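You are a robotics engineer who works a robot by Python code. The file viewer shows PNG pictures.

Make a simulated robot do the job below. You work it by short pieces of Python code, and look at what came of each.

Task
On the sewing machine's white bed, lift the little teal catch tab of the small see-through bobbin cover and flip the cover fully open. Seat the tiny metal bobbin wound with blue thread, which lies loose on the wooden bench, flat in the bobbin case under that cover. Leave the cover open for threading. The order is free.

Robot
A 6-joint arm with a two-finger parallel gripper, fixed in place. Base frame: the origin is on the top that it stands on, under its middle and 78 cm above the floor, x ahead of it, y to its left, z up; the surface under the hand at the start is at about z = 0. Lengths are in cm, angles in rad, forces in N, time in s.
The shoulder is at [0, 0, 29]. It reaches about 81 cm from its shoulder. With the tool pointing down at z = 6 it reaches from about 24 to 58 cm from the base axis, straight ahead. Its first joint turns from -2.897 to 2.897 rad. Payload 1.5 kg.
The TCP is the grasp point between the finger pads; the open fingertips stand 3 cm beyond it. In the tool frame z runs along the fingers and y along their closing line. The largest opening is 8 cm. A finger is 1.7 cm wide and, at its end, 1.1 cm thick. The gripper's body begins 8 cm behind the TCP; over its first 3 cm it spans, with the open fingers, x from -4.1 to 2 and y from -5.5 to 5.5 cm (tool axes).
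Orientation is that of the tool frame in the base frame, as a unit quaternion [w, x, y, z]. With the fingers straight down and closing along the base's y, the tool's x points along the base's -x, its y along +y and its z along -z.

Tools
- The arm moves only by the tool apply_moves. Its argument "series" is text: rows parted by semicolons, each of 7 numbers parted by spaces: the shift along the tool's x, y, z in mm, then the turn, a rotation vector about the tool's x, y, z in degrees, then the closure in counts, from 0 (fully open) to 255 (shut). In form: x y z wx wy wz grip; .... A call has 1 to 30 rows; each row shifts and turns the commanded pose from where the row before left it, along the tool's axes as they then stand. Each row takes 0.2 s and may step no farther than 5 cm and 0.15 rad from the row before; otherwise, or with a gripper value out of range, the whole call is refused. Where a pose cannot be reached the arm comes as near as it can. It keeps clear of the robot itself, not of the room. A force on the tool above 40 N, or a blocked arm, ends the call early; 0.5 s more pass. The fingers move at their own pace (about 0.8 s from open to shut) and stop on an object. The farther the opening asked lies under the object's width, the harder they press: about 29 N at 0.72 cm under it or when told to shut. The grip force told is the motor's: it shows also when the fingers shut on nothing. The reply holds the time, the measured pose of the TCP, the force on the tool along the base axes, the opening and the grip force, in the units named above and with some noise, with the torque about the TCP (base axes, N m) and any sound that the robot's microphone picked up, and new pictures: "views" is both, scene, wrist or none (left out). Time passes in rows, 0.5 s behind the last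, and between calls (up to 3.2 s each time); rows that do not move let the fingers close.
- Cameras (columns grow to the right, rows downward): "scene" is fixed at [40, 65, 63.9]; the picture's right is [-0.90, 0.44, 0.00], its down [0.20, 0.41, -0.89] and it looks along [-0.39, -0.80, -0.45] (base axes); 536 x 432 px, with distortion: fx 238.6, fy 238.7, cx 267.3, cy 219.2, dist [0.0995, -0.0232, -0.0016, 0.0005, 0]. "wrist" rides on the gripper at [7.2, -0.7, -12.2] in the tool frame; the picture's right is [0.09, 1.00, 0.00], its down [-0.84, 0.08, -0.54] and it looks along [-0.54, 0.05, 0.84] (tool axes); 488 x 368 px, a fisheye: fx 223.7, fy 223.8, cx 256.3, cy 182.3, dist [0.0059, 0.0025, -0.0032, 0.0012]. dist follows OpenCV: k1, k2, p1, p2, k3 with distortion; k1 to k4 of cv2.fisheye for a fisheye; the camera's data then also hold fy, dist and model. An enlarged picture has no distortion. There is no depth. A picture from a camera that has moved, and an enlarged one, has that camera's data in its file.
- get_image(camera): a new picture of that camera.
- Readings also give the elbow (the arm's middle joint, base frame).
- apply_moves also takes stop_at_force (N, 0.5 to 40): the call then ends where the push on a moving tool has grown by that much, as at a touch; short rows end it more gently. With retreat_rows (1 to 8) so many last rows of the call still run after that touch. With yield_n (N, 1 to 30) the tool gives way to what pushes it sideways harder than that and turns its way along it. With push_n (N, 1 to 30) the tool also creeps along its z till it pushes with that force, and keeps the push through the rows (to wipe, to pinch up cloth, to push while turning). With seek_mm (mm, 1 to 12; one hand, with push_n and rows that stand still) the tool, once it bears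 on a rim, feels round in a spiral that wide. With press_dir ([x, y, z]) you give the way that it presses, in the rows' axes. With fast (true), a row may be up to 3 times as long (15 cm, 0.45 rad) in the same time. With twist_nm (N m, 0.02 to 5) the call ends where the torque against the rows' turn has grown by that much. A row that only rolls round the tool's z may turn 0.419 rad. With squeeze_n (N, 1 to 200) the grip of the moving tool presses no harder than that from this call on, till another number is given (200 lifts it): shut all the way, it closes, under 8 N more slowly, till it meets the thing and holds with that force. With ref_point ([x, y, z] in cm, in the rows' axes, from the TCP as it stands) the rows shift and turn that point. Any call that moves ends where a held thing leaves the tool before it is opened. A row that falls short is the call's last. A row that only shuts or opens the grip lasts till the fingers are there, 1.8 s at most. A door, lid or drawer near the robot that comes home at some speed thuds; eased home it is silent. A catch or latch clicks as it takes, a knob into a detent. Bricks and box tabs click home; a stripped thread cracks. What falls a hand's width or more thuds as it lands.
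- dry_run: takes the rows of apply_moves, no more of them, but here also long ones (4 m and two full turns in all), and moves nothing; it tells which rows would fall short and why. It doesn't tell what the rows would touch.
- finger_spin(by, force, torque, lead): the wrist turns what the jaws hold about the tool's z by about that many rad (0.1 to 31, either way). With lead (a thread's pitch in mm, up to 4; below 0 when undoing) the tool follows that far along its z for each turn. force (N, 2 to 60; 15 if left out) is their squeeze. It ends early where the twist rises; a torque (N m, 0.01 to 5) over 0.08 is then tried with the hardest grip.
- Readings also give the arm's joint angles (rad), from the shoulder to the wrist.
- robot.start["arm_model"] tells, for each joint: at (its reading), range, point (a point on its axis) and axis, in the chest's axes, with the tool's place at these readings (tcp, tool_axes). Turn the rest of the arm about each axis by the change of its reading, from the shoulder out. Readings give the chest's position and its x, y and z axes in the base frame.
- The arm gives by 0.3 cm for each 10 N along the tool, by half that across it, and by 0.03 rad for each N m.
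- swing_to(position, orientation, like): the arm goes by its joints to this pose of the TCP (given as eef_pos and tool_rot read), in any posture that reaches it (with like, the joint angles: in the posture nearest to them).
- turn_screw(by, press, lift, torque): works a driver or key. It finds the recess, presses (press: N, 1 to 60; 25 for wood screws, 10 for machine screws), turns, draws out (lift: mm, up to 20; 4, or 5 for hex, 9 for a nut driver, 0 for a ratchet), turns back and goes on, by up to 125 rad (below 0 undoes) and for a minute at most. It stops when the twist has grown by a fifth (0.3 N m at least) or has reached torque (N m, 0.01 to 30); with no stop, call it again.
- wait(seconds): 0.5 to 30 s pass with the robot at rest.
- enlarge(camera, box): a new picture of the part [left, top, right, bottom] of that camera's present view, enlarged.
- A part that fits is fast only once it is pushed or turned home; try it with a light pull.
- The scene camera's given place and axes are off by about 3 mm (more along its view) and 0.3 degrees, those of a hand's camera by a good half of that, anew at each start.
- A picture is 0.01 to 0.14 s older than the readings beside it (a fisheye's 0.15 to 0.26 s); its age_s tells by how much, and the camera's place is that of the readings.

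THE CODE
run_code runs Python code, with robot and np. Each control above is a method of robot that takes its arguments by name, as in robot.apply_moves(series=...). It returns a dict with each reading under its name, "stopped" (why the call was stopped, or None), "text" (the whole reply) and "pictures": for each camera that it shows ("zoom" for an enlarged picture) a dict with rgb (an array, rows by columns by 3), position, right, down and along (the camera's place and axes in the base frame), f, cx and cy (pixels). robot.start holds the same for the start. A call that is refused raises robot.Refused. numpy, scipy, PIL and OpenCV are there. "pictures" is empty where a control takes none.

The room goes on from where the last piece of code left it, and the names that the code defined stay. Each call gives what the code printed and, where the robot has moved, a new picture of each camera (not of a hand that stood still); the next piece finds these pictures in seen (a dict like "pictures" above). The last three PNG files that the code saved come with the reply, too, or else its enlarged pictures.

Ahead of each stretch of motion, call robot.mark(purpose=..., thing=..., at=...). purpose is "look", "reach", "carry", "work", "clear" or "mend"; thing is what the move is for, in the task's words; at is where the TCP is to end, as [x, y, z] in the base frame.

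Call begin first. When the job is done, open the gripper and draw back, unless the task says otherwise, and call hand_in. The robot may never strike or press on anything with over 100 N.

Request:
begin()

```text
The code runs in /workdir/runs/start0.
clock: 0.0
eef_pos: [32.15, -15.09, 38.65]
tool_rot: [0.001, 0.0, 1.0, 0.002]
contact_force: [0.0, 0.2, -0.2]
ft_torque: [-0.03, -0.02, 0.05]
grip_width: 8.01
gripper_force: 0.1
joint angles: [0.44, 0.148, 0.0, 1.426, -0.609, 1.901, -1.052]
elbow: [6.55, -3.16, 58.41]
chest position: [0.05, 0.05, 28.97]
chest axes: [[1.0, 0.0004, 0.0], [-0.0004, 1.0, 0.0], [0.0, 0.0, 1.0]]
at 0 s; pictures: scene, wrist
```

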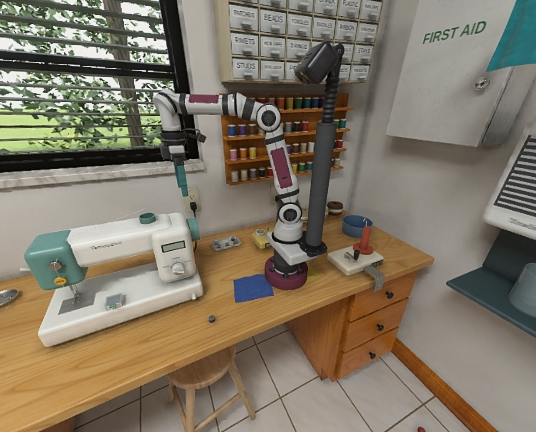

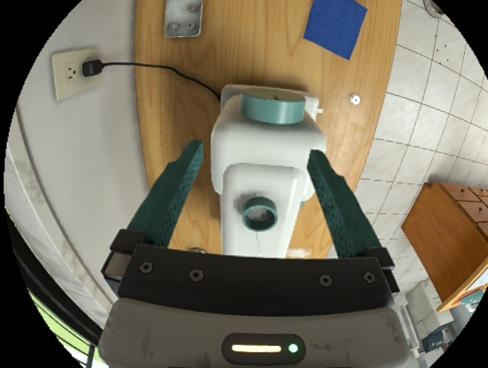

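```python
print(robot.start.keys())
print(robot.start['arm_model'])
for k,v in robot.start['pictures'].items():
    print(k,{a:b for a,b in v.items() if a!='rgb'})
z1=robot.enlarge(camera='scene',box=[10,195,230,365])
z2=robot.enlarge(camera='scene',box=[85,275,145,325])
z3=robot.enlarge(camera='scene',box=[182,295,242,345])
```

```text
dict_keys(['stopped', 'text', 'clock', 'eef_pos', 'tool_rot', 'contact_force', 'ft_torque', 'grip_width', 'gripper_force', 'joint angles', 'elbow', 'chest position', 'chest axes', 'pictures', 'arm_model'])
{'at': [0.44052, 0.14905, 0.0, 1.42681, -0.60912, 1.90154, -1.05208], 'range': [[-2.86234, 2.86234], [-1.46608, 2.05949], [0.0, 0.0], [0.03491, 2.56563], [-2.86234, 2.86234], [-2.86234, 2.86234], [-3.00197, 3.00197]], 'point': [[0.0, 0.0, -10.0], [0.0, 0.0, 0.0], [1.21, -0.57, 8.9], [6.71, -3.16, 29.23], [14.83, -6.99, 32.18], [32.05, -15.11, 32.08], [32.07, -15.1, 25.08]], 'axis': [[0.0, 0.0, -1.0], [0.4264, 0.9045, 0.0], [0.0, 0.0, 0.0], [0.4264, 0.9045, 0.0], [0.9045, -0.4264, -0.005], [0.753, 0.4302, -0.4979], [0.0024, 0.0011, -1.0]], 'slides': [False, False, False, False, False, False, False], 'tcp': [32.11, -15.09, 9.58], 'tool_axes': [[-1.0, -0.0006, -0.0024], [-0.0006, 1.0, 0.0011], [0.0024, 0.0011, -1.0]]}
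scene {'position': array([40. , 65. , 63.9]), 'right': array([-0.898,  0.44 ,  0.   ]), 'down': array([ 0.1986,  0.4053, -0.8924]), 'along': array([-0.3927, -0.8013, -0.4513]), 'f': 238.6, 'cx': 267.3, 'cy': 219.2, 'fy': 238.7, 'dist': array([ 0.0995, -0.0232, -0.0016,  0.0005,  0.    ]), 'model': 'radial', 'age_s': 0.045}
wrist {'position': array([ 24.83, -15.71,  50.59]), 'right': array([-9.430e-02,  9.956e-01,  6.000e-04]), 'down': array([0.8358, 0.0789, 0.5433]), 'along': array([ 0.5407,  0.0517, -0.8395]), 'f': 223.7, 'cx': 256.3, 'cy': 182.3, 'fy': 223.8, 'dist': array([ 0.0059,  0.0025, -0.0032,  0.0012]), 'model': 'fisheye', 'age_s': 0.207}
at 0 s; pictures: 002_zoom.png, 003_zoom.png, 004_zoom.png
```

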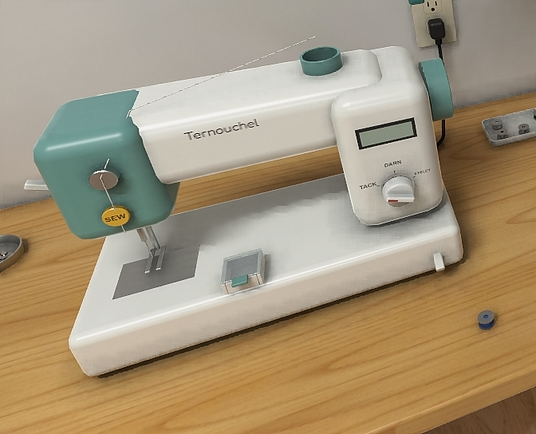

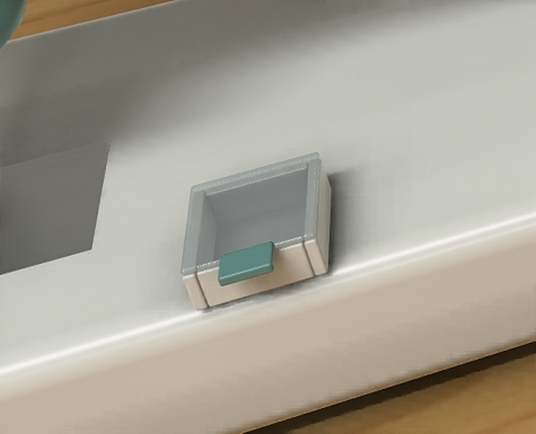

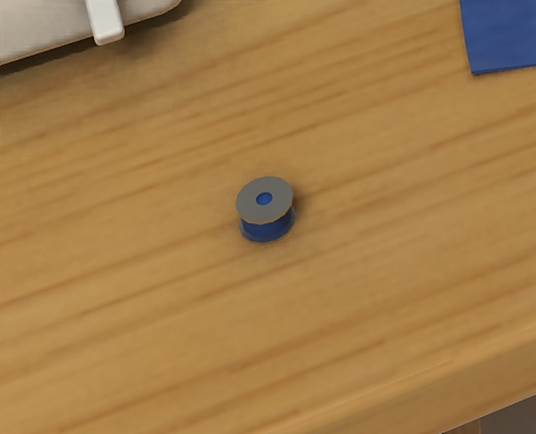

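```python
import cv2, numpy as np
from PIL import Image, ImageDraw
from scipy.spatial.transform import Rotation as Rot
np.set_printoptions(precision=3,suppress=True)
def ray(p,u,v):
    K=np.array([[p['f'],0,p['cx']],[0,p.get('fy',p['f']),p['cy']],[0,0,1.]])
    pt=np.array([[[u,v]]],float)
    m=p.get('model')
    if m=='fisheye': x,y=cv2.fisheye.undistortPoints(pt,K,np.array(p['dist'],float).reshape(4,1))[0,0]
    elif m=='radial': x,y=cv2.undistortPoints(pt,K,np.array(p['dist'],float))[0,0]
    else: x,y=(u-K[0,2])/K[0,0],(v-K[1,2])/K[1,1]
    d=x*np.array(p['right'])+y*np.array(p['down'])+np.array(p['along'])
    return np.array(p['position'],float),d/np.linalg.norm(d)
def onz(p,u,v,z):
    o,d=ray(p,u,v); return o+d*(z-o[2])/d[2]
def proj(p,X):
    X=np.atleast_2d(np.array(X,float))-np.array(p['position'])
    C=np.stack([X@p['right'],X@p['down'],X@p['along']],1)
    K=np.array([[p['f'],0,p['cx']],[0,p.get('fy',p['f']),p['cy']],[0,0,1.]])
    m=p.get('model')
    if m=='fisheye': return cv2.fisheye.projectPoints(C[:,None,:],np.zeros(3),np.zeros(3),K,np.array(p['dist'],float))[0][:,0]
    return cv2.projectPoints(C,np.zeros(3),np.zeros(3),K,np.array(p['dist'],float) if m=='radial' else None)[0][:,0]
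def tri(*obs):
    A=np.zeros((3,3));b=np.zeros(3);rs=[ray(*o) for o in obs]
    for o,d in rs:
        M=np.eye(3)-np.outer(d,d);A+=M;b+=M@o
    X=np.linalg.solve(A,b)
    return X,[round(float(np.linalg.norm(np.cross(X-o,d))),2) for o,d in rs]
Z1,Z2,Z3=[z['pictures']['zoom'] for z in (z1,z2,z3)]
print({a:b for a,b in Z2.items() if a!='rgb'})
S0=robot.start['pictures']['scene'];W0=robot.start['pictures']['wrist']
Z4=robot.enlarge(camera='wrist',box=[300,70,380,130])['pictures']['zoom']
Z5=robot.enlarge(camera='wrist',box=[170,60,400,270])['pictures']['zoom']
Z6=robot.enlarge(camera='scene',box=[140,250,230,330])['pictures']['zoom']
print(onz(Z3,264,199,1.2),onz(Z3,267,221,0))
```

```text
{'position': array([40. , 65. , 63.9]), 'right': array([-0.898,  0.44 ,  0.   ]), 'down': array([ 0.199,  0.405, -0.892]), 'along': array([-0.393, -0.801, -0.451]), 'f': 2124.8, 'cx': 1567.9, 'cy': -476.0, 'age_s': 0.045}
[31.776  8.09   1.2  ] [31.774  8.023  0.   ]
at 0 s; pictures: 005_zoom.png, 006_zoom.png, 007_zoom.png
```

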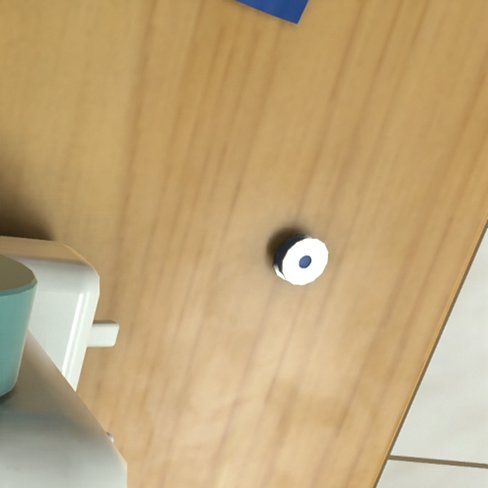

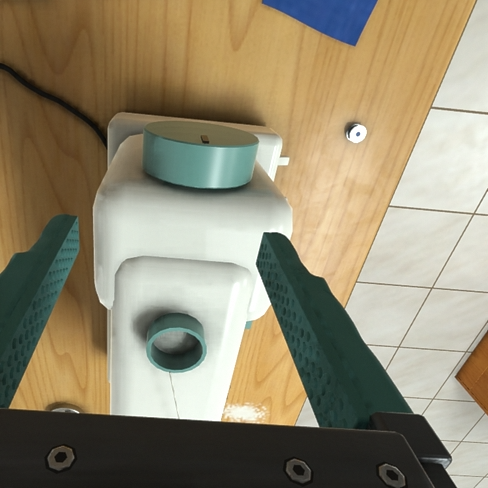

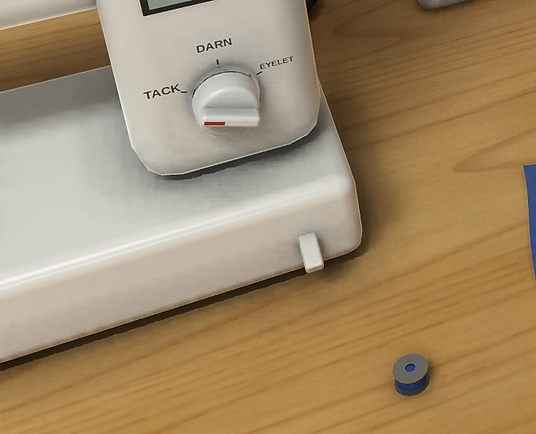

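```python
print('bobbin',tri((Z3,264,199),(Z4,305,262)))
print('lever tip',tri((Z6,314,264),(Z4,117,334)))
print('ring centre',tri((Z1,321,55),(Z5,176,350)))
for z in (5,6,7,8):
    print(z)
    print(' bed front top edge',onz(Z2,0,374,z),onz(Z2,535,218,z),onz(Z6,0,284,z),onz(Z6,330,185,z))
    print(' bed end edge wrist',onz(Z5,120,116,z),onz(Z5,275,132,z),onz(Z4,90,278,z),onz(Z4,70,375,z))
    print(' case bottom',onz(Z2,194,309,z),onz(Z2,328,271,z))
    print(' case top',[onz(Z2,u,v,z+1.8) for u,v in [(181,271),(317,234),(319,152),(191,186)]])
    print(' tab',[onz(Z2,u,v,z+1.9) for u,v in [(218,280),(272,265),(273,241),(221,255)]])
    print(' needleplate',[onz(Z1,u,v,z) for u,v in [(112,299),(193,277),(199,244),(123,264)]])
```

```text
bobbin (array([31.768,  8.296,  1.417]), [0.04, 0.04])
lever tip (array([35.288, -0.101,  3.572]), [0.1, 0.1])
ring centre (array([ 43.505, -13.515,  30.068]), [0.12, 0.12])
5
 bed front top edge [65.46  -5.235  5.   ] [48.62  -5.005  5.   ] [52.463 -5.138  5.   ] [33.191 -5.147  5.   ]
 bed end edge wrist [ 31.886 -20.618   5.   ] [31.899 -2.957  5.   ] [32.71  -2.322  5.   ] [36.829 -2.178  5.   ]
 case bottom [59.708 -5.595  5.   ] [55.486 -5.49   5.   ]
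 case top [array([59.649, -5.607,  6.8  ]), array([55.414, -5.463,  6.8  ]), array([ 55.477, -10.073,   6.8  ]), array([ 59.658, -10.171,   6.8  ])]
 tab [array([58.421, -4.442,  6.9  ]), array([56.763, -4.394,  6.9  ]), array([56.785, -5.654,  6.9  ]), array([58.406, -5.715,  6.9  ])]
 needleplate [array([ 71.715, -10.671,   5.   ]), array([ 63.434, -10.485,   5.   ]), array([ 63.405, -16.918,   5.   ]), array([ 71.714, -16.983,   5.   ])]
6
 bed front top edge [65.027 -4.042  6.   ] [48.473 -3.816  6.   ] [52.252 -3.948  6.   ] [33.307 -3.956  6.   ]
 bed end edge wrist [ 31.731 -20.51    6.   ] [31.744 -3.236  6.   ] [32.537 -2.616  6.   ] [36.566 -2.475  6.   ]
 case bottom [59.373 -4.397  6.   ] [55.223 -4.293  6.   ]
 case top [array([59.305, -4.371,  7.8  ]), array([55.144, -4.229,  7.8  ]), array([55.206, -8.758,  7.8  ]), array([59.314, -8.854,  7.8  ])]
 tab [array([58.098, -3.224,  7.9  ]), array([56.469, -3.176,  7.9  ]), array([56.491, -4.415,  7.9  ]), array([58.083, -4.475,  7.9  ])]
 needleplate [array([71.177, -9.387,  6.   ]), array([63.037, -9.203,  6.   ]), array([ 63.007, -15.527,   6.   ]), array([ 71.175, -15.591,   6.   ])]
7
 bed front top edge [64.595 -2.85   7.   ] [48.327 -2.628  7.   ] [52.04  -2.757  7.   ] [33.422 -2.765  7.   ]
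 bed end edge wrist [ 31.576 -20.403   7.   ] [31.589 -3.516  7.   ] [32.364 -2.91   7.   ] [36.303 -2.772  7.   ]
 case bottom [59.039 -3.198  7.   ] [54.96  -3.096  7.   ]
 case top [array([58.961, -3.134,  8.8  ]), array([54.874, -2.995,  8.8  ]), array([54.935, -7.444,  8.8  ]), array([58.97 , -7.538,  8.8  ])]
 tab [array([57.775, -2.005,  8.9  ]), array([56.175, -1.959,  8.9  ]), array([56.196, -3.175,  8.9  ]), array([57.76 , -3.234,  8.9  ])]
 needleplate [array([70.638, -8.102,  7.   ]), array([62.639, -7.921,  7.   ]), array([ 62.61 , -14.136,   7.   ]), array([ 70.637, -14.199,   7.   ])]
8
 bed front top edge [64.163 -1.657  8.   ] [48.181 -1.439  8.   ] [51.828 -1.566  8.   ] [33.538 -1.574  8.   ]
 bed end edge wrist [ 31.421 -20.295   8.   ] [31.434 -3.796  8.   ] [32.191 -3.203  8.   ] [36.039 -3.069  8.   ]
 case bottom [58.704 -1.999  8.   ] [54.697 -1.899  8.   ]
 case top [array([58.617, -1.898,  9.8  ]), array([54.604, -1.761,  9.8  ]), array([54.664, -6.129,  9.8  ]), array([58.625, -6.221,  9.8  ])]
 tab [array([57.452, -0.787,  9.9  ]), array([55.881, -0.741,  9.9  ]), array([55.902, -1.936,  9.9  ]), array([57.437, -1.993,  9.9  ])]
 needleplate [array([70.1  , -6.817,  8.   ]), array([62.241, -6.64 ,  8.   ]), array([ 62.212, -12.746,   8.   ]), array([ 70.098, -12.807,   8.   ])]
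at 0 s; pictures: none, as the robot has not moved
```

```python
Z7=robot.enlarge(camera='scene',box=[100,288,132,314])['pictures']['zoom']
Z8=robot.enlarge(camera='scene',box=[20,215,130,325])['pictures']['zoom']
Z9=robot.enlarge(camera='scene',box=[105,200,210,290])['pictures']['zoom']
for z in (20,22,24,26,28):
    print(z,'arm front wrist',onz(Z5,250,275,z),onz(Z5,222,415,z),'back',onz(Z5,115,270,z),onz(Z5,111,410,z),'arm lower front scene',onz(Z1,156,183,z),onz(Z1,333,145,z))
```

```text
20 arm front wrist [42.316 -6.38  20.   ] [62.646 -5.587 20.   ] back [ 42.972 -19.176  20.   ] [ 62.997 -19.368  20.   ] arm lower front scene [62.871 -9.512 20.   ] [44.491 -8.905 20.   ]
22 arm front wrist [41.173 -6.99  22.   ] [60.174 -6.249 22.   ] back [ 41.786 -18.95   22.   ] [ 60.502 -19.129  22.   ] arm lower front scene [61.829 -6.118 22.   ] [44.286 -5.538 22.   ]
24 arm front wrist [40.029 -7.6   24.   ] [57.701 -6.911 24.   ] back [ 40.599 -18.723  24.   ] [ 58.006 -18.89   24.   ] arm lower front scene [60.787 -2.723 24.   ] [44.081 -2.171 24.   ]
26 arm front wrist [38.886 -8.21  26.   ] [55.229 -7.572 26.   ] back [ 39.413 -18.496  26.   ] [ 55.511 -18.65   26.   ] arm lower front scene [59.745  0.672 26.   ] [43.877  1.196 26.   ]
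28 arm front wrist [37.743 -8.82  28.   ] [52.756 -8.234 28.   ] back [ 38.227 -18.27   28.   ] [ 53.015 -18.411  28.   ] arm lower front scene [58.703  4.066 28.   ] [43.672  4.563 28.   ]
at 0 s; pictures: 008_zoom.png, 009_zoom.png, 010_zoom.png
```

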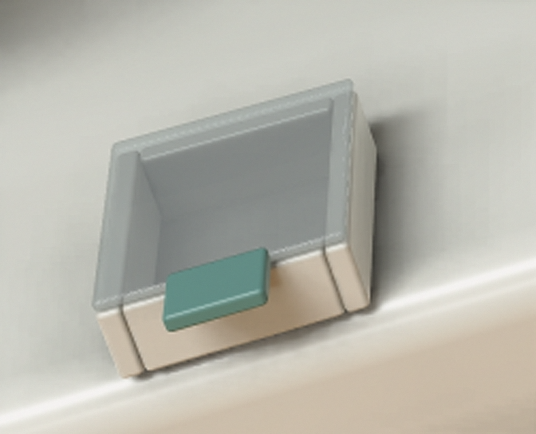

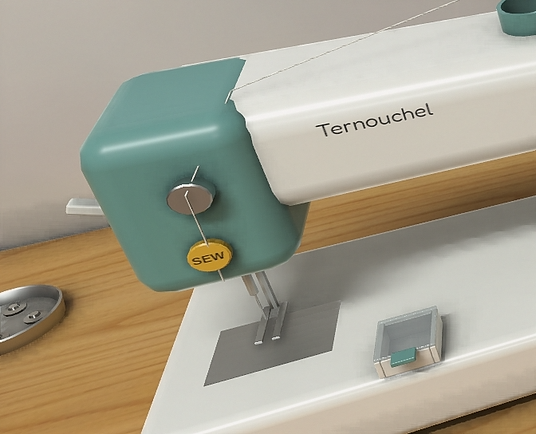

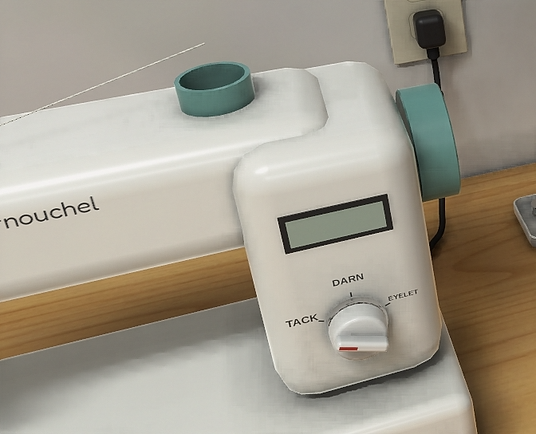

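```python
G1=robot.enlarge(camera='scene',box=[125,85,245,205])['pictures']['zoom']
G2=robot.enlarge(camera='scene',box=[158,155,208,203])['pictures']['zoom']
G3=robot.enlarge(camera='wrist',box=[150,110,360,250])['pictures']['zoom']
```

```text
at 0 s; pictures: 011_zoom.png, 012_zoom.png, 013_zoom.png
```

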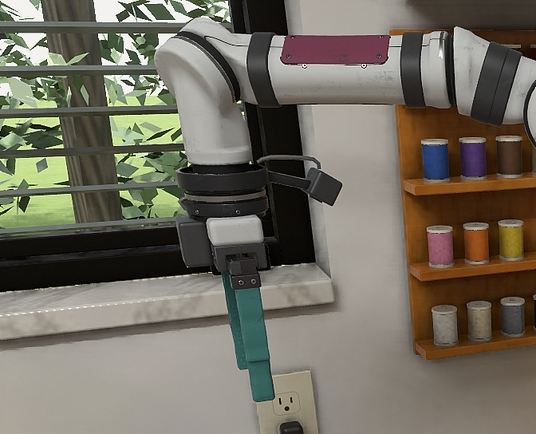

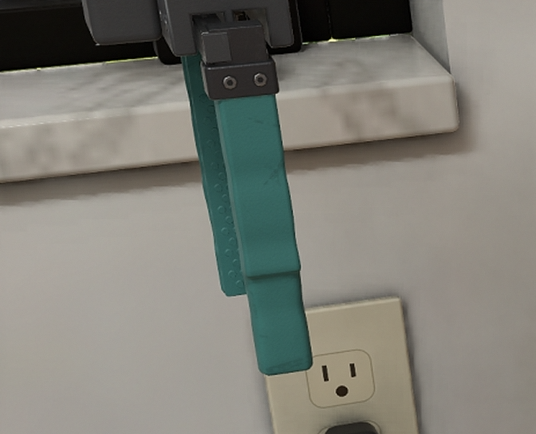

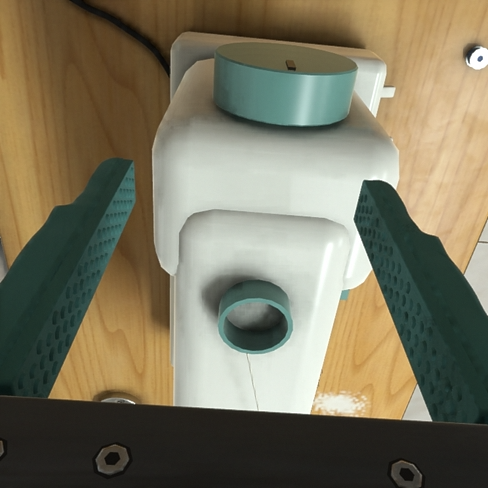

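```python
def Rq(q): return Rot.from_quat([q[1],q[2],q[3],q[0]]).as_matrix()
P0=np.array(robot.start['eef_pos']);R0=Rq(robot.start['tool_rot'])
def onplane_tool(p,u,v,ax,val,P=P0,R=R0):
    o,d=ray(p,u,v);o=R.T@(o-P);d=R.T@d
    return o+d*(val-o[ax])/d[ax]
print('L inner tip',onplane_tool(G3,133,161,1,-4),onplane_tool(G3,135,203,1,-4),'outer',onplane_tool(G3,110,158,0,.85),onplane_tool(G3,133,161,0,.85),onplane_tool(G3,97,170,0,.85),onplane_tool(G3,73,203,0,.85),onplane_tool(G3,55,207,0,.85))
print('R inner tip',onplane_tool(G3,363,181,1,4),onplane_tool(G3,355,222,1,4),'outer',onplane_tool(G3,385,181,0,.85),onplane_tool(G3,363,181,0,.85))
print('scene tip',onplane_tool(G2,260,374,1,4.9),onplane_tool(G2,312,369,1,4.9),onplane_tool(G2,221,295,1,-4))
print('cam',[onplane_tool(G1,u,v,1,0) for u,v in [(342,183),(332,206),(309,196),(320,165)]])
print('body',[onplane_tool(G1,u,v,1,0) for u,v in [(185,266),(177,218),(176,172),(268,172),(157,55)]])
am=robot.start['arm_model'];CH=np.array([0,0,29.])
def fk(q,allp=False):
    T=np.eye(4);pts=[]
    for i in range(7):
        a=np.array(am['axis'][i]);p=np.array(am['point'][i])
        pts.append(T[:3,:3]@p+T[:3,3]+CH)
        if np.linalg.norm(a)<.1: continue
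        R=Rot.from_rotvec(a/np.linalg.norm(a)*(q[i]-am['at'][i])).as_matrix()
        M=np.eye(4);M[:3,:3]=R;M[:3,3]=p-R@p;T=T@M
    P=T[:3,:3]@np.array(am['tcp'])+T[:3,3]+CH;R=T[:3,:3]@np.array(am['tool_axes']).T
    return (P,R,pts) if allp else (P,R)
from scipy.optimize import least_squares
idx=[0,1,3,4,5,6];rg=np.array(am['range'])[idx]
def ik(P,R,q0):
    def f(x):
        q=np.zeros(7);q[idx]=x;p,r=fk(q)
        return np.r_[p-P,20*Rot.from_matrix(r@R.T).as_rotvec()]
    s=least_squares(f,np.clip(np.array(q0)[idx],rg[:,0]+1e-3,rg[:,1]-1e-3),bounds=(rg[:,0],rg[:,1]))
    q=np.zeros(7);q[idx]=s.x;return q,np.linalg.norm(s.fun)
def ori(az,lean,camtop=False):
    az=np.radians(az);l=np.radians(lean);h=np.array([np.cos(az),np.sin(az),0]);up=np.array([0,0,1.])
    z=-(h*np.sin(l)+up*np.cos(l));x=h*np.cos(l)-up*np.sin(l)
    if camtop:x=-x
    return np.stack([x,np.cross(z,x),z],1)
q0=np.array(robot.start['joint angles'])
for name,tip,az,l,ct in [('hook',(57,-2.6,7.3),105,65,0),('hook',(57,-2.6,7.3),110,65,0),('hook',(57,-2.6,7.3),105,65,1),('hook',(57,-2.6,7.3),100,60,0),('push',(57,-9,13),105,60,0),('place',(57,-5.3,8.8),90,20,0),('place',(57,-5.3,8.8),90,15,0),('place',(57,-5.3,8.8),100,15,0),('place',(57,-5.3,8.8),120,20,0),('pick',(31.8,8.2,.6),120,15,0),('pick',(31.8,8.2,.6),100,15,0)]:
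    R=ori(az,l,ct);print(name,az,l,ct,ik(np.array(tip)-3*R[:,2],R,q0))
```

```text
L inner tip [ 0.823 -4.     3.227] [-0.837 -4.     3.27 ] outer [ 0.85  -4.794  3.244] [ 0.85  -3.985  3.162] [ 0.85  -4.944  2.162] [ 0.85  -4.971 -0.204] [ 0.85  -5.364 -0.521]
R inner tip [1.009 4.    2.843] [-0.48   4.     2.585] outer [0.85  4.957 3.395] [0.85  4.115 3.217]
scene tip [-0.577  4.9    2.587] [1.166 4.9   2.697] [-0.631 -4.     2.477]
cam [array([ 10.01 ,   0.   , -13.942]), array([  8.937,   0.   , -12.109]), array([  7.096,   0.   , -13.061]), array([  8.324,   0.   , -15.496])]
body [array([-3.665,  0.   , -8.205]), array([ -3.579,   0.   , -12.059]), array([ -3.013,   0.   , -15.563]), array([  4.016,   0.   , -15.173]), array([ -2.819,   0.   , -23.917])]
hook 105 65 0 (array([-0.369,  1.383,  0.   ,  0.798, -1.664,  1.688,  1.657]), np.float64(3.049995554872004e-13))
hook 110 65 0 (array([-0.371,  1.294,  0.   ,  0.998, -1.677,  1.553,  1.793]), np.float64(4.5974859668334787e-14))
hook 105 65 1 (array([-0.369,  1.382,  0.   ,  0.8  , -1.664,  1.687, -1.483]), np.float64(9.094104188364457e-14))
hook 100 60 0 (array([-0.346,  1.441,  0.   ,  0.595, -1.584,  1.783,  1.501]), np.float64(2.5105103200408136e-10))
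push 105 60 0 (array([-0.236,  1.112,  0.   ,  1.079, -1.577,  1.492,  1.683]), np.float64(2.5127210016301074e-11))
place 90 20 0 (array([-0.06 ,  1.219,  0.   ,  0.593, -0.845,  1.632,  1.222]), np.float64(4.6330345666502e-12))
place 90 15 0 (array([-0.023,  1.204,  0.   ,  0.6  , -0.75 ,  1.615,  1.172]), np.float64(2.6869885275520837e-14))
place 100 15 0 (array([-0.022,  1.122,  0.   ,  0.766, -0.693,  1.453,  1.09 ]), np.float64(2.048332423556464e-14))
place 120 20 0 (array([-0.043,  0.978,  0.   ,  1.081, -0.684,  1.114,  0.991]), np.float64(1.4959171856985322e-14))
pick 120 15 0 (array([-0.454,  0.65 ,  0.   ,  2.19 , -0.875,  0.443,  2.112]), np.float64(4.6128132905970074e-14))
pick 100 15 0 (array([-0.447,  0.684,  0.   ,  2.095, -0.697,  0.577,  2.199]), np.float64(3.393540402836715e-14))
at 0 s; pictures: none, as the robot has not moved
```

```python
from math import comb
TIP=3.0
cmdP=P0.copy();cmdR=R0.copy()
def rows_for(poses,grip,P=None,R=None):
    P=cmdP.copy() if P is None else P;R=cmdR.copy() if R is None else R;out=[]
    for i,(p,r) in enumerate(poses):
        d=R.T@(p-P)*10;w=Rot.from_matrix(R.T@r).as_rotvec()
        assert np.linalg.norm(d)<49 and np.linalg.norm(w)<.148,(i,d,w)
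        g=grip[i] if hasattr(grip,'__len__') else grip
        out.append(' '.join('%.3f'%v for v in np.r_[d,np.degrees(w)])+' %d'%g);P,R=p,r
    return '; '.join(out)
def curve(ctrl,R1,n,ease=.6):
    pts=[cmdP+TIP*cmdR[:,2]]+[np.array(c,float) for c in ctrl];m=len(pts)-1
    w=Rot.from_matrix(cmdR.T@R1).as_rotvec();out=[]
    for i in range(1,n+1):
        t=i/n;t=(1-ease)*t+ease*(3*t*t-2*t**3)
        tip=sum(comb(m,k)*t**k*(1-t)**(m-k)*pts[k] for k in range(m+1))
        R=cmdR@Rot.from_rotvec(w*t).as_matrix();out.append((tip-TIP*R[:,2],R))
    return out
def go(poses,grip,**kw):
    global cmdP,cmdR,last
    r=robot.apply_moves(series=rows_for(poses,grip),**kw);last=r
    P=np.array(r['eef_pos']);R=Rq(r['tool_rot'])
    if r['stopped']: cmdP,cmdR=P,R
    else: cmdP,cmdR=poses[-1]
    print(r['text']);print('tip',P+TIP*R[:,2],'err',P-poses[-1][0],Rot.from_matrix(R@poses[-1][1].T).as_rotvec())
    return r
def check(poses,q):
    for p,r in poses:
        q,e=ik(p,r,q);print(p+TIP*r[:,2],q,round(e,3))
ps=curve([(40,3,38),(51.5,3,21.5)],ori(123,31),15)
check(ps,q0)
d=robot.dry_run(series=rows_for(ps,255));print(d['text'])
```

```text
[ 32.699 -13.859  35.789] [ 0.402  0.135  0.     1.437 -0.599  1.882 -0.97 ] 0.0
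[ 33.475 -12.219  35.909] [ 0.346  0.116  0.     1.458 -0.587  1.843 -0.849] 0.0
[ 34.464 -10.296  35.937] [ 0.277  0.099  0.     1.479 -0.579  1.793 -0.697] 0.0
[35.645 -8.228 35.8  ] [ 0.196  0.09   0.     1.498 -0.577  1.735 -0.52 ] 0.0
[36.993 -6.142 35.435] [ 0.111  0.092  0.     1.514 -0.584  1.67  -0.326] 0.0
[38.483 -4.148 34.797] [ 0.026  0.108  0.     1.525 -0.603  1.602 -0.123] 0.0
[40.083 -2.336 33.865] [-0.053  0.138  0.     1.531 -0.632  1.536  0.083] 0.0
[41.758 -0.771 32.64 ] [-0.122  0.181  0.     1.531 -0.671  1.473  0.285] 0.0
[43.466  0.509 31.152] [-0.179  0.237  0.     1.524 -0.715  1.418  0.477] 0.0
[45.161  1.491 29.46 ] [-0.223  0.301  0.     1.51  -0.762  1.371  0.655] 0.0
[46.79   2.188 27.647] [-0.256  0.37   0.     1.489 -0.81   1.334  0.815] 0.0
[48.299  2.633 25.817] [-0.278  0.441  0.     1.461 -0.856  1.306  0.954] 0.0
[49.628  2.877 24.094] [-0.293  0.508  0.     1.43  -0.896  1.289  1.067] 0.0
[50.715  2.979 22.61 ] [-0.302  0.567  0.     1.399 -0.928  1.278  1.155] 0.0
[51.5  3.  21.5] [-0.306  0.611  0.     1.373 -0.952  1.274  1.214] 0.0
every row is in reach
at 0 s; pictures: scene, wrist
```

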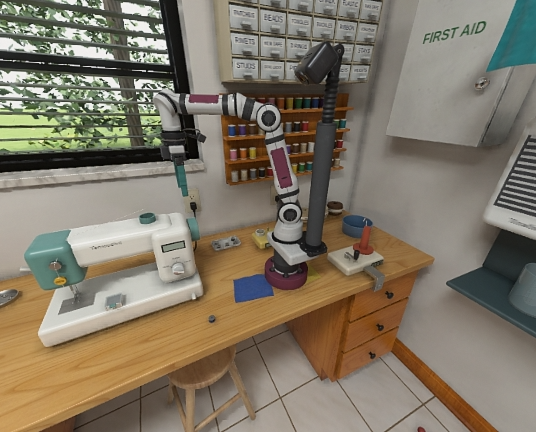

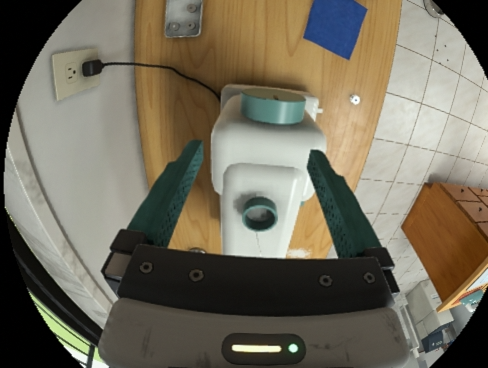

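```python
robot.mark(purpose='reach',thing='teal catch tab of the bobbin cover',at=[56.4,-0.1,9.0])
r=go(ps,255)
WA=robot.get_image(camera='wrist')['pictures']['wrist']
def zoom_at(cam,pic,X,h):
    u,v=proj(pic,X)[0]
    return robot.enlarge(camera=cam,box=[int(u-h),int(v-h),int(u+h),int(v+h)])['pictures']['zoom']
A1=zoom_at('wrist',WA,(57,-4.5,8.3),28)
A2=zoom_at('wrist',WA,cmdP+3*cmdR[:,2],45)
```

```text
clock: 3.4
eef_pos: [50.55, 4.22, 23.86]
tool_rot: [0.237, 0.459, 0.847, -0.129]
contact_force: [-0.3, 0.5, -0.4]
ft_torque: [-0.01, -0.01, 0.0]
grip_width: 0.01
gripper_force: 21.9
joint angles: [-0.309, 0.613, 0.0, 1.381, -0.958, 1.271, 1.225]
elbow: [18.85, 5.78, 51.87]
joints allow a turn about the tool's z of: [1.745, -4.189]
chest position: [0.05, 0.05, 28.97]
chest axes: [[1.0, 0.0, 0.0], [0.0, 1.0, 0.0], [0.0, 0.0, 1.0]]
tip [51.398  2.913 21.296] err [-0.108 -0.076 -0.212] [-0.005 -0.002  0.001]
at 3 s; pictures: scene, wrist, 018_zoom.png, 019_zoom.png
```

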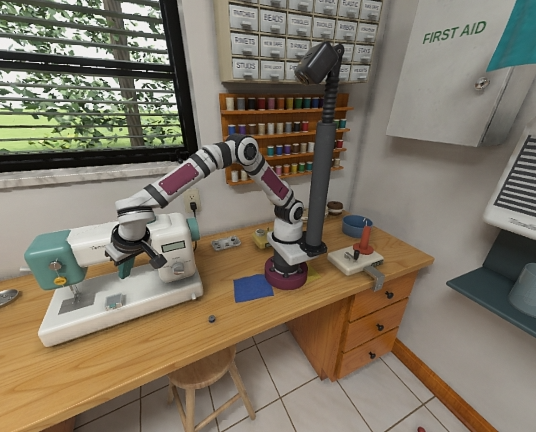

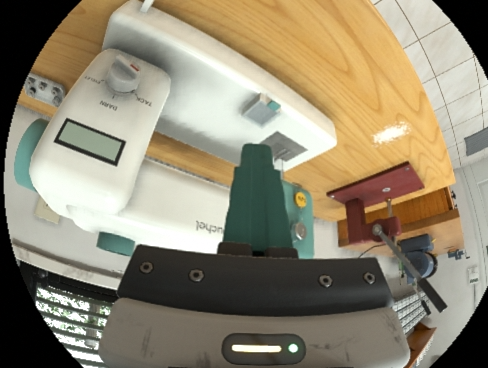

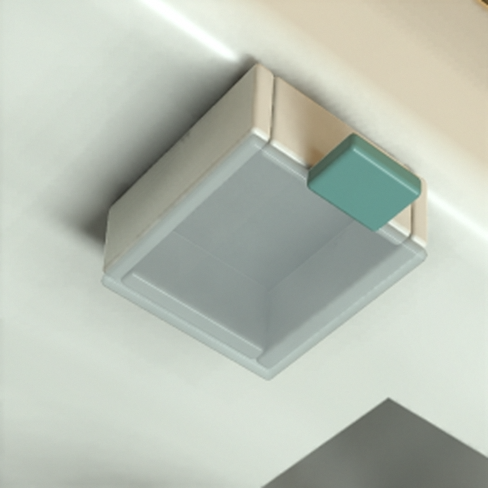

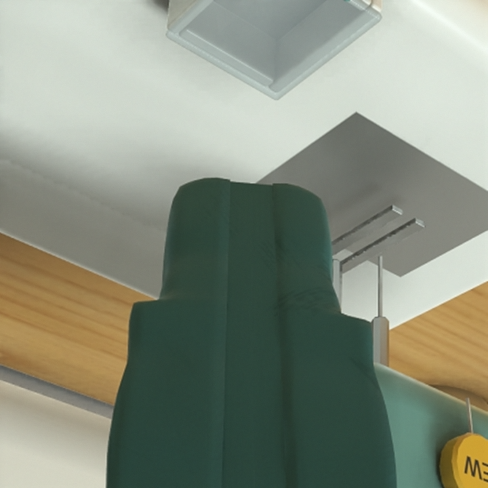

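```python
PA=np.array(last['eef_pos']);RA=Rq(last['tool_rot'])
for n,a,b in [('tab top rear -x',(307,183),(268,247)),('tab top rear +x',(376,231),(168,273)),('tab top front +x',(420,194),(164,319)),('tab top front -x',(351,148),(267,291)),('lid rear +x',(269,380),(113,144)),('lid rear -x',(102,285),(352,78)),('lid front +x',(427,256),(93,304)),('case bot front -x',(258,62),(369,306)),('case bot front +x',(426,180),(121,377))]:
    print(n,tri((A1,*a),(Z7,*b)))
print('plate',tri((A1,388,398),(Z8,332,351)))
print('sew',tri((WA,301,199),(Z8,208,257)),'knob',tri((WA,300,230),(Z8,190,199)))
print('finger',[onplane_tool(A2,u,v,0,.85,PA,RA) for u,v in [(250,182),(176,190),(323,200),(160,298),(340,314),(131,303),(372,322)]])
A3=robot.enlarge(camera='wrist',box=[150,130,330,270])['pictures']['zoom']
A4=robot.enlarge(camera='wrist',box=[30,0,200,190])['pictures']['zoom']
```

```text
tab top rear -x (array([55.554, -0.951, 10.481]), [0.19, 0.19])
tab top rear +x (array([57.127, -1.15 , 10.349]), [0.22, 0.22])
tab top front +x (array([57.194, -0.217, 10.191]), [0.19, 0.19])
tab top front -x (array([55.609, -0.025, 10.369]), [0.12, 0.12])
lid rear +x (array([58.305, -5.352, 10.113]), [0.28, 0.28])
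lid rear -x (array([54.259, -4.572, 10.778]), [0.22, 0.22])
lid front +x (array([58.361, -1.294, 10.019]), [0.23, 0.23])
case bot front -x (array([54.426, -0.845,  8.717]), [0.12, 0.12])
case bot front +x (array([58.383, -1.32 ,  8.279]), [0.21, 0.21])
plate (array([61.929, -6.2  ,  8.004]), [0.24, 0.24])
sew (array([66.447, -6.125, 18.498]), [0.44, 0.44]) knob (array([66.087, -6.198, 23.229]), [0.44, 0.44])
finger [array([0.85 , 0.119, 3.203]), array([ 0.85 , -0.912,  2.703]), array([0.85 , 1.145, 2.788]), array([ 0.85 , -0.938, -0.414]), array([ 0.85 ,  1.165, -0.451]), array([ 0.85 , -1.259, -0.587]), array([ 0.85 ,  1.529, -0.58 ])]
at 3 s; pictures: 021_zoom.png, 022_zoom.png
```

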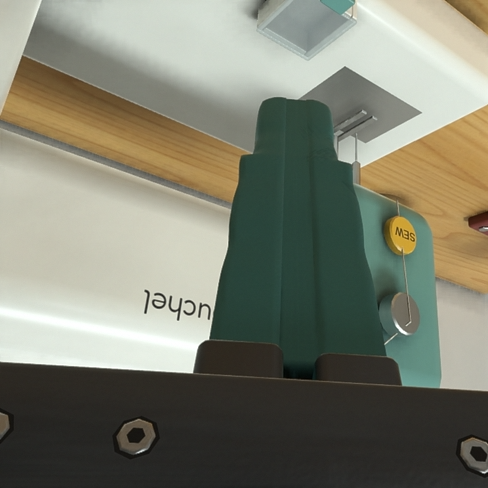

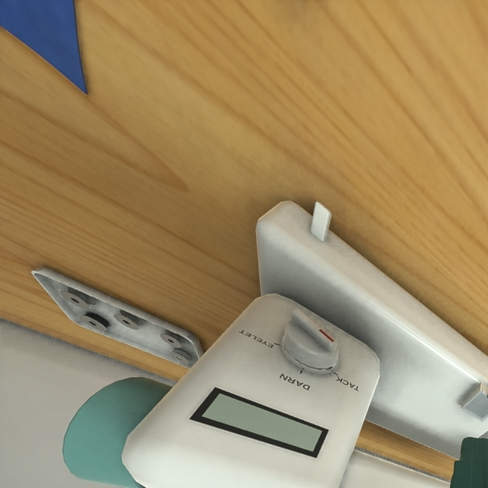

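```python
A5=zoom_at('wrist',WA,(66,-10,7.5),32)
S5=robot.enlarge(camera='scene',box=[52,280,104,322])['pictures']['zoom']
A6=robot.enlarge(camera='wrist',box=[50,110,135,180])['pictures']['zoom']
print('lever',tri((A4,324,208),(Z4,117,334)),tri((A4,324,208),(Z6,314,264)))
print('cloth',tri((A4,87,95),(Z4,298,23)),tri((A4,87,95),(Z3,472,74)),tri((Z4,298,23),(Z3,472,74)))
for z in (8.8,9.4,10.2):
    print(z,[onz(A1,u,v,z) for u,v in [(269,380),(102,285),(427,256),(254,143)]])
```

```text
lever (array([35.779,  0.267,  2.085]), [0.29, 0.29]) (array([35.972,  0.9  ,  4.162]), [0.6, 0.6])
cloth (array([24.875,  0.605,  8.096]), [2.08, 2.08]) (array([18.767, -6.625, -7.335]), [3.42, 3.42]) (array([22.853,  5.07 ,  0.472]), [0.01, 0.01])
8.8 [array([58.982, -6.275,  8.8  ]), array([55.14 , -6.222,  8.8  ]), array([59.002, -1.995,  8.8  ]), array([55.194, -1.963,  8.8  ])]
9.4 [array([58.545, -5.699,  9.4  ]), array([54.81 , -5.647,  9.4  ]), array([58.565, -1.537,  9.4  ]), array([54.863, -1.507,  9.4  ])]
10.2 [array([57.963, -4.931, 10.2  ]), array([54.37 , -4.881, 10.2  ]), array([57.983, -0.927, 10.2  ]), array([54.42 , -0.898, 10.2  ])]
at 3 s; pictures: 023_zoom.png, 024_zoom.png, 025_zoom.png
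```

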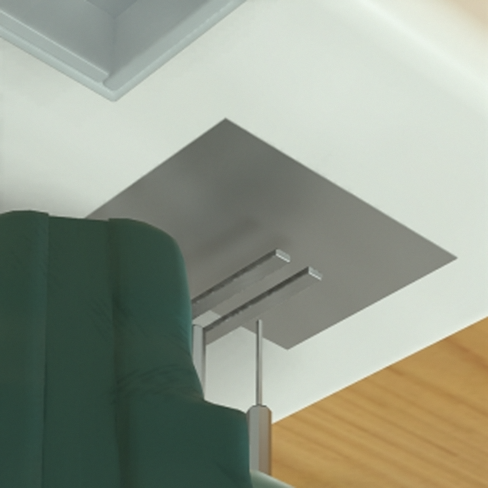

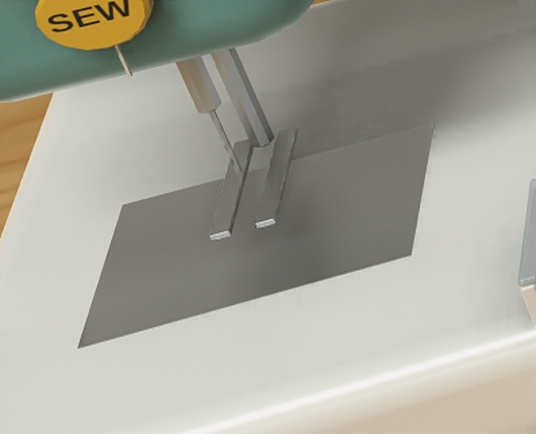

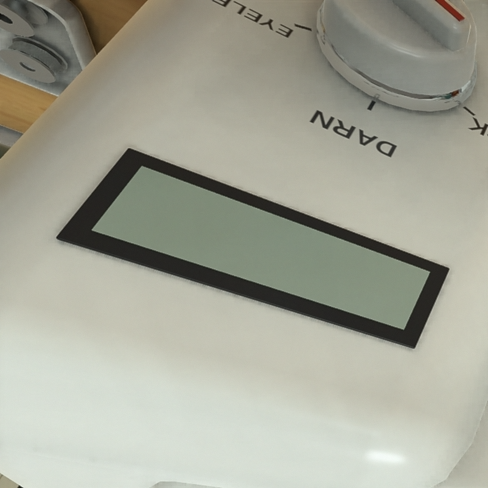

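```python
RH=ori(104,55)
ps=curve([(54,4.2,14.5),(55.9,3.2,9.8)],RH,8)
check(ps,np.array(last['joint angles']))
r=go(ps,255)
WB=robot.get_image(camera='wrist')['pictures']['wrist']
PB=np.array(last['eef_pos']);RB=Rq(last['tool_rot'])
B1=zoom_at('wrist',WB,(57,-2.5,8.6),36)
```

```text
[51.875  3.169 20.452] [-0.324  0.651  0.     1.359 -0.997  1.282  1.277] 0.0
[52.446  3.382 18.874] [-0.348  0.716  0.     1.327 -1.065  1.306  1.364] 0.0
[53.13   3.562 17.008] [-0.373  0.803  0.     1.272 -1.145  1.351  1.451] 0.0
[53.85   3.65  15.075] [-0.396  0.905  0.     1.191 -1.227  1.418  1.519] 0.0
[54.539  3.626 13.26 ] [-0.413  1.015  0.     1.086 -1.306  1.502  1.558] 0.0
[55.141  3.505 11.708] [-0.424  1.124  0.     0.966 -1.377  1.594  1.566] 0.0
[55.609  3.339 10.526] [-0.43   1.221  0.     0.844 -1.438  1.679  1.549] 0.0
[55.9  3.2  9.8] [-0.432  1.291  0.     0.748 -1.482  1.742  1.523] 0.0
clock: 5.4
eef_pos: [55.23, 5.67, 11.52]
tool_rot: [0.363, 0.547, 0.699, -0.286]
contact_force: [0.5, 0.3, -0.1]
ft_torque: [-0.01, -0.03, 0.01]
grip_width: 0.01
gripper_force: 22.5
joint angles: [-0.433, 1.286, 0.0, 0.759, -1.48, 1.74, 1.527]
elbow: [27.23, 12.58, 34.45]
joints allow a turn about the tool's z of: [1.396, -4.538]
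chest position: [0.05, 0.05, 28.97]
chest axes: [[1.0, 0.0, 0.0], [0.0, 1.0, 0.0], [0.0, 0.0, 1.0]]
tip [55.813  3.282  9.8  ] err [-0.075  0.086 -0.001] [-0.001  0.003 -0.003]
at 5 s; pictures: scene, wrist, 028_zoom.png
```

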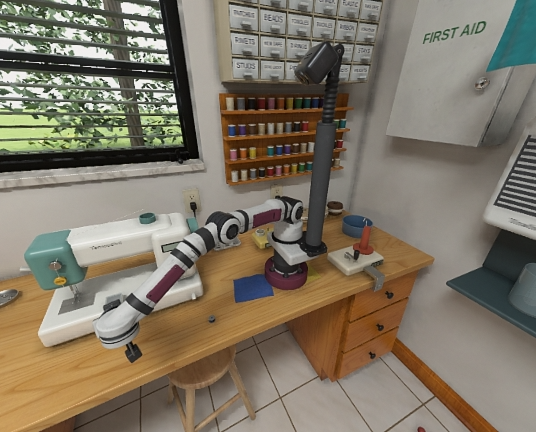

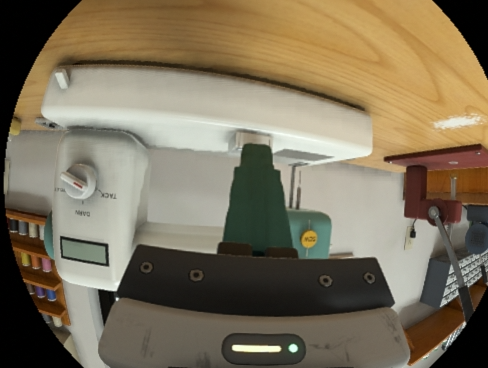

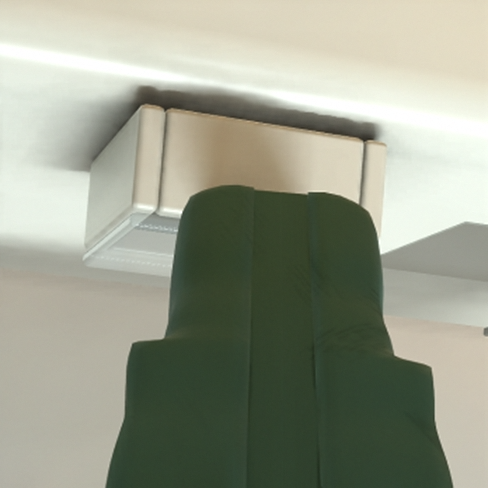

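```python
B2=robot.enlarge(camera='wrist',box=[268,125,340,197])['pictures']['zoom']
B3=robot.enlarge(camera='wrist',box=[50,220,120,280])['pictures']['zoom']
B4=robot.enlarge(camera='wrist',box=[231,120,275,164])['pictures']['zoom']
print('lid rear -x',tri((A1,102,285),(B1,84,266)))
print('seam bottom',tri((A1,275,77),(B1,166,109)))
print('seam top',tri((A1,270,141),(B1,158,211)))
print('plate',tri((A5,226,118),(B1,466,221)))
```

```text
lid rear -x (array([55.189, -6.439,  8.546]), [0.08, 0.08])
seam bottom (array([55.6  , -2.197,  6.699]), [0.13, 0.13])
seam top (array([55.572, -2.17 ,  8.236]), [0.1, 0.1])
plate (array([62.722, -7.128,  6.639]), [0.08, 0.08])
at 5 s; pictures: 030_zoom.png, 031_zoom.png, 032_zoom.png
```

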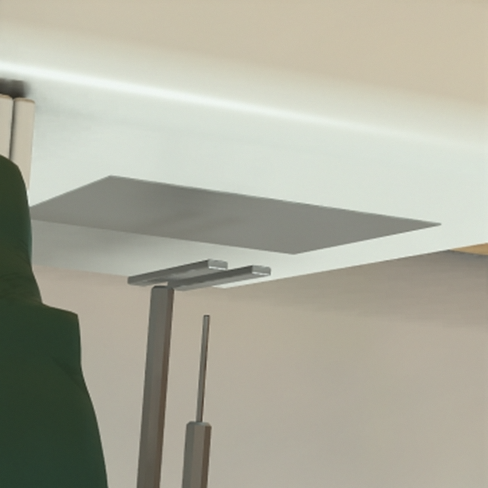

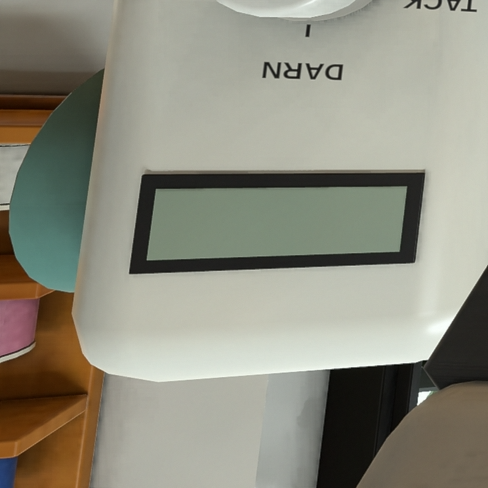

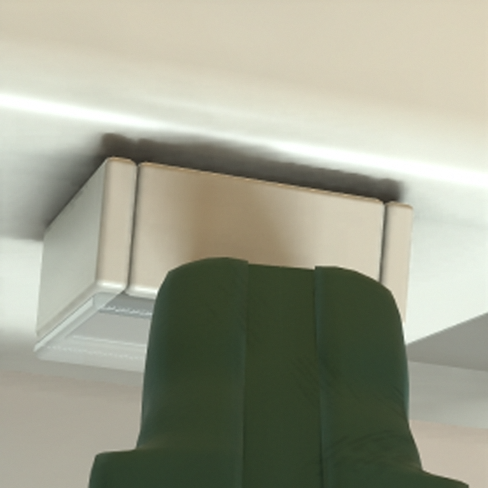

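```python
for p in (WA,A1,A2,A3,A5,A6,WB,B1,B2,B3,B4): print(p['position'],p['along'],p['f'],p['cx'],p['cy'])
OBS={
'bobbin':[('S',Z3,264,199),('0',Z4,305,262)],
'cloth':[('S',Z3,472,73),('0',Z4,298,23)],
'ring':[('S',Z9,213,77),('0',Z5,176,350)],
'lidrear-':[('S',Z7,352,78),('A',A1,102,285),('B',B4,35,357)],
'lidrear+':[('S',Z7,113,144),('A',A1,269,380)],
'seamb-':[('S',Z7,345,315),('A',A1,275,76),('B',B4,138,162)],
'seamt-':[('S',Z7,325,247),('A',A1,270,141),('B',B4,127,291)],
'seamb+':[('S',Z7,144,371),('B',B4,385,202)],
'seamt+':[('S',Z7,120,306),('A',A1,410,237)],
'plate1':[('S',S5,411,255),('A',A5,226,118),('B',B2,110,175)],
'plate2':[('S',S5,78,348),('A',A5,457,258),('B',B2,442,224)],
'plate3':[('S',S5,122,205),('A',A5,287,350),('B',B2,293,254)],
'foot1':[('S',S5,265,223),('A',A5,283,255),('B',B2,218,264)],
'foot2':[('S',S5,220,236),('A',A5,315,273),('B',B2,262,270)],
'd1':[('S',Z9,388,226),('A',A6,141,166),('B',B3,156,188)],
'd2':[('S',Z9,384,200),('A',A6,92,230),('B',B3,146,261)],
'd3':[('S',Z9,284,222),('A',A6,404,329),('B',B3,400,251)],
'd4':[('S',Z9,290,248),('A',A6,430,271),('B',B3,407,186)],
}
POSES={'0':(P0,R0),'A':(PA,RA),'B':(PB,RB)}
FING=[('A',A2,250,182),('B',B4,282,265)]
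def bundle():
    names=list(OBS);vs=list(POSES)
    rays={n:[(v,)+ray(p,a,b) for v,p,a,b in OBS[n]] for n in names}
    X0=np.array([tri(*[(p,a,b) for v,p,a,b in OBS[n]])[0] for n in names])
    nc=12+6*len(vs)
    def corr(x,v,o,d):
        if v=='S':
            M=np.stack([S0['right'],S0['down'],S0['along']],1)
            return o+M@x[0:3],Rot.from_rotvec(x[3:6]).apply(d)
        R=POSES[v][1];k=12+6*vs.index(v)
        return o+R@x[6:9]+x[k:k+3],Rot.from_rotvec(R@x[9:12]+x[k+3:k+6]).apply(d)
    sig=np.r_[.3,.3,.6,[.005]*3,[.18]*3,[.003]*3,([.04]*3+[.002]*3)*len(vs)]
    def f(x):
        res=list(x[:nc]/sig);X=x[nc:].reshape(-1,3)
        for i,n in enumerate(names):
            for v,o,d in rays[n]:
                o,d=corr(x,v,o,d);e=X[i]-o
                res+=list(np.cross(e/np.linalg.norm(e),d)/(.0006 if v=='S' else .0012))
        for v,p,a,b in FING:
            o,d=corr(x,v,*ray(p,a,b));P,R=POSES[v];o=R.T@(o-P);d=R.T@d;t=o+d*(.85-o[0])/d[0]
            res+=[t[1]/.06,(t[2]-3)/.2]
        return np.array(res)
    s=least_squares(f,np.r_[np.zeros(nc),X0.ravel()],loss='soft_l1',x_scale=np.r_[sig,np.ones(X0.size)*.3])
    C=np.linalg.inv(s.jac.T@s.jac);sd=np.sqrt(np.diag(C))
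    print('cost',s.cost);print((s.x[:nc]/sig).reshape(-1,6))
    for i,n in enumerate(names): print(n,s.x[nc+3*i:nc+3*i+3],sd[nc+3*i:nc+3*i+3])
    return (lambda v,p,a,b:corr(s.x,v,*ray(p,a,b))),s.x
cray,BX=bundle()
def cplane(v,p,a,b,ax,val):
    o,d=cray(v,p,a,b);return o+d*(val-o[ax])/d[ax]
```

```text
[43.21 14.54 30.48] [ 0.53  -0.726 -0.437] 223.7 256.3 182.3
[43.21 14.54 30.48] [ 0.53  -0.726 -0.437] 1745.4 221.2 805.8
[43.21 14.54 30.48] [ 0.53  -0.726 -0.437] 1158.0 245.5 382.7
[43.21 14.54 30.48] [ 0.53  -0.726 -0.437] 539.2 293.2 192.2
[43.21 14.54 30.48] [ 0.53  -0.726 -0.437] 1621.7 69.9 497.2
[43.21 14.54 30.48] [ 0.53  -0.726 -0.437] 625.7 864.0 398.8
[51.12 19.15 12.35] [ 0.289 -0.957 -0.038] 223.7 256.3 182.3
[51.12 19.15 12.35] [ 0.289 -0.957 -0.038] 1459.5 273.3 443.2
[51.12 19.15 12.35] [ 0.289 -0.957 -0.038] 1396.9 -73.4 387.5
[51.12 19.15 12.35] [ 0.289 -0.957 -0.038] 653.2 947.6 -44.1
[51.12 19.15 12.35] [ 0.289 -0.957 -0.038] 1820.5 271.6 579.7
cost 26.97123573516755
[[-0.235  2.501 -0.091 -0.058  0.511  0.419]
 [-0.194  0.332 -0.898  1.901  0.397 -0.76 ]
 [ 0.188  0.029 -0.458 -0.209 -1.183 -0.653]
 [-2.689  0.621  5.806 -0.24   4.044  2.213]
 [ 0.973 -0.703 -0.328  1.02  -0.064 -0.236]]
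bobbin [31.956  8.432  0.653] [0.15  0.252 0.268]
cloth [22.953  5.124 -0.282] [0.189 0.254 0.27 ]
ring [ 44.021 -13.468  29.521] [0.124 0.126 0.147]
lidrear- [55.122 -6.706  8.478] [0.084 0.177 0.136]
lidrear+ [59.091 -6.749  8.433] [0.123 0.249 0.203]
seamb- [55.515 -2.359  6.614] [0.08  0.169 0.134]
seamt- [55.494 -2.338  8.208] [0.075 0.16  0.127]
seamb+ [58.741 -2.441  6.593] [0.092 0.234 0.147]
seamt+ [58.721 -2.389  8.203] [0.114 0.194 0.182]
plate1 [62.66 -7.26  6.57] [0.099 0.226 0.156]
plate2 [70.733 -7.32   6.56 ] [0.14  0.264 0.174]
plate3 [ 70.731 -13.438   6.568] [0.145 0.315 0.191]
foot1 [66.15  -8.938  7.837] [0.113 0.246 0.16 ]
foot2 [67.252 -8.925  7.843] [0.119 0.252 0.162]
d1 [35.483 -5.303 20.173] [0.125 0.165 0.153]
d2 [35.509 -5.253 22.204] [0.127 0.174 0.153]
d3 [41.569 -5.286 22.179] [0.1   0.153 0.14 ]
d4 [41.559 -5.278 20.175] [0.1   0.147 0.14 ]
at 5 s; pictures: none, as the robot has not moved
```

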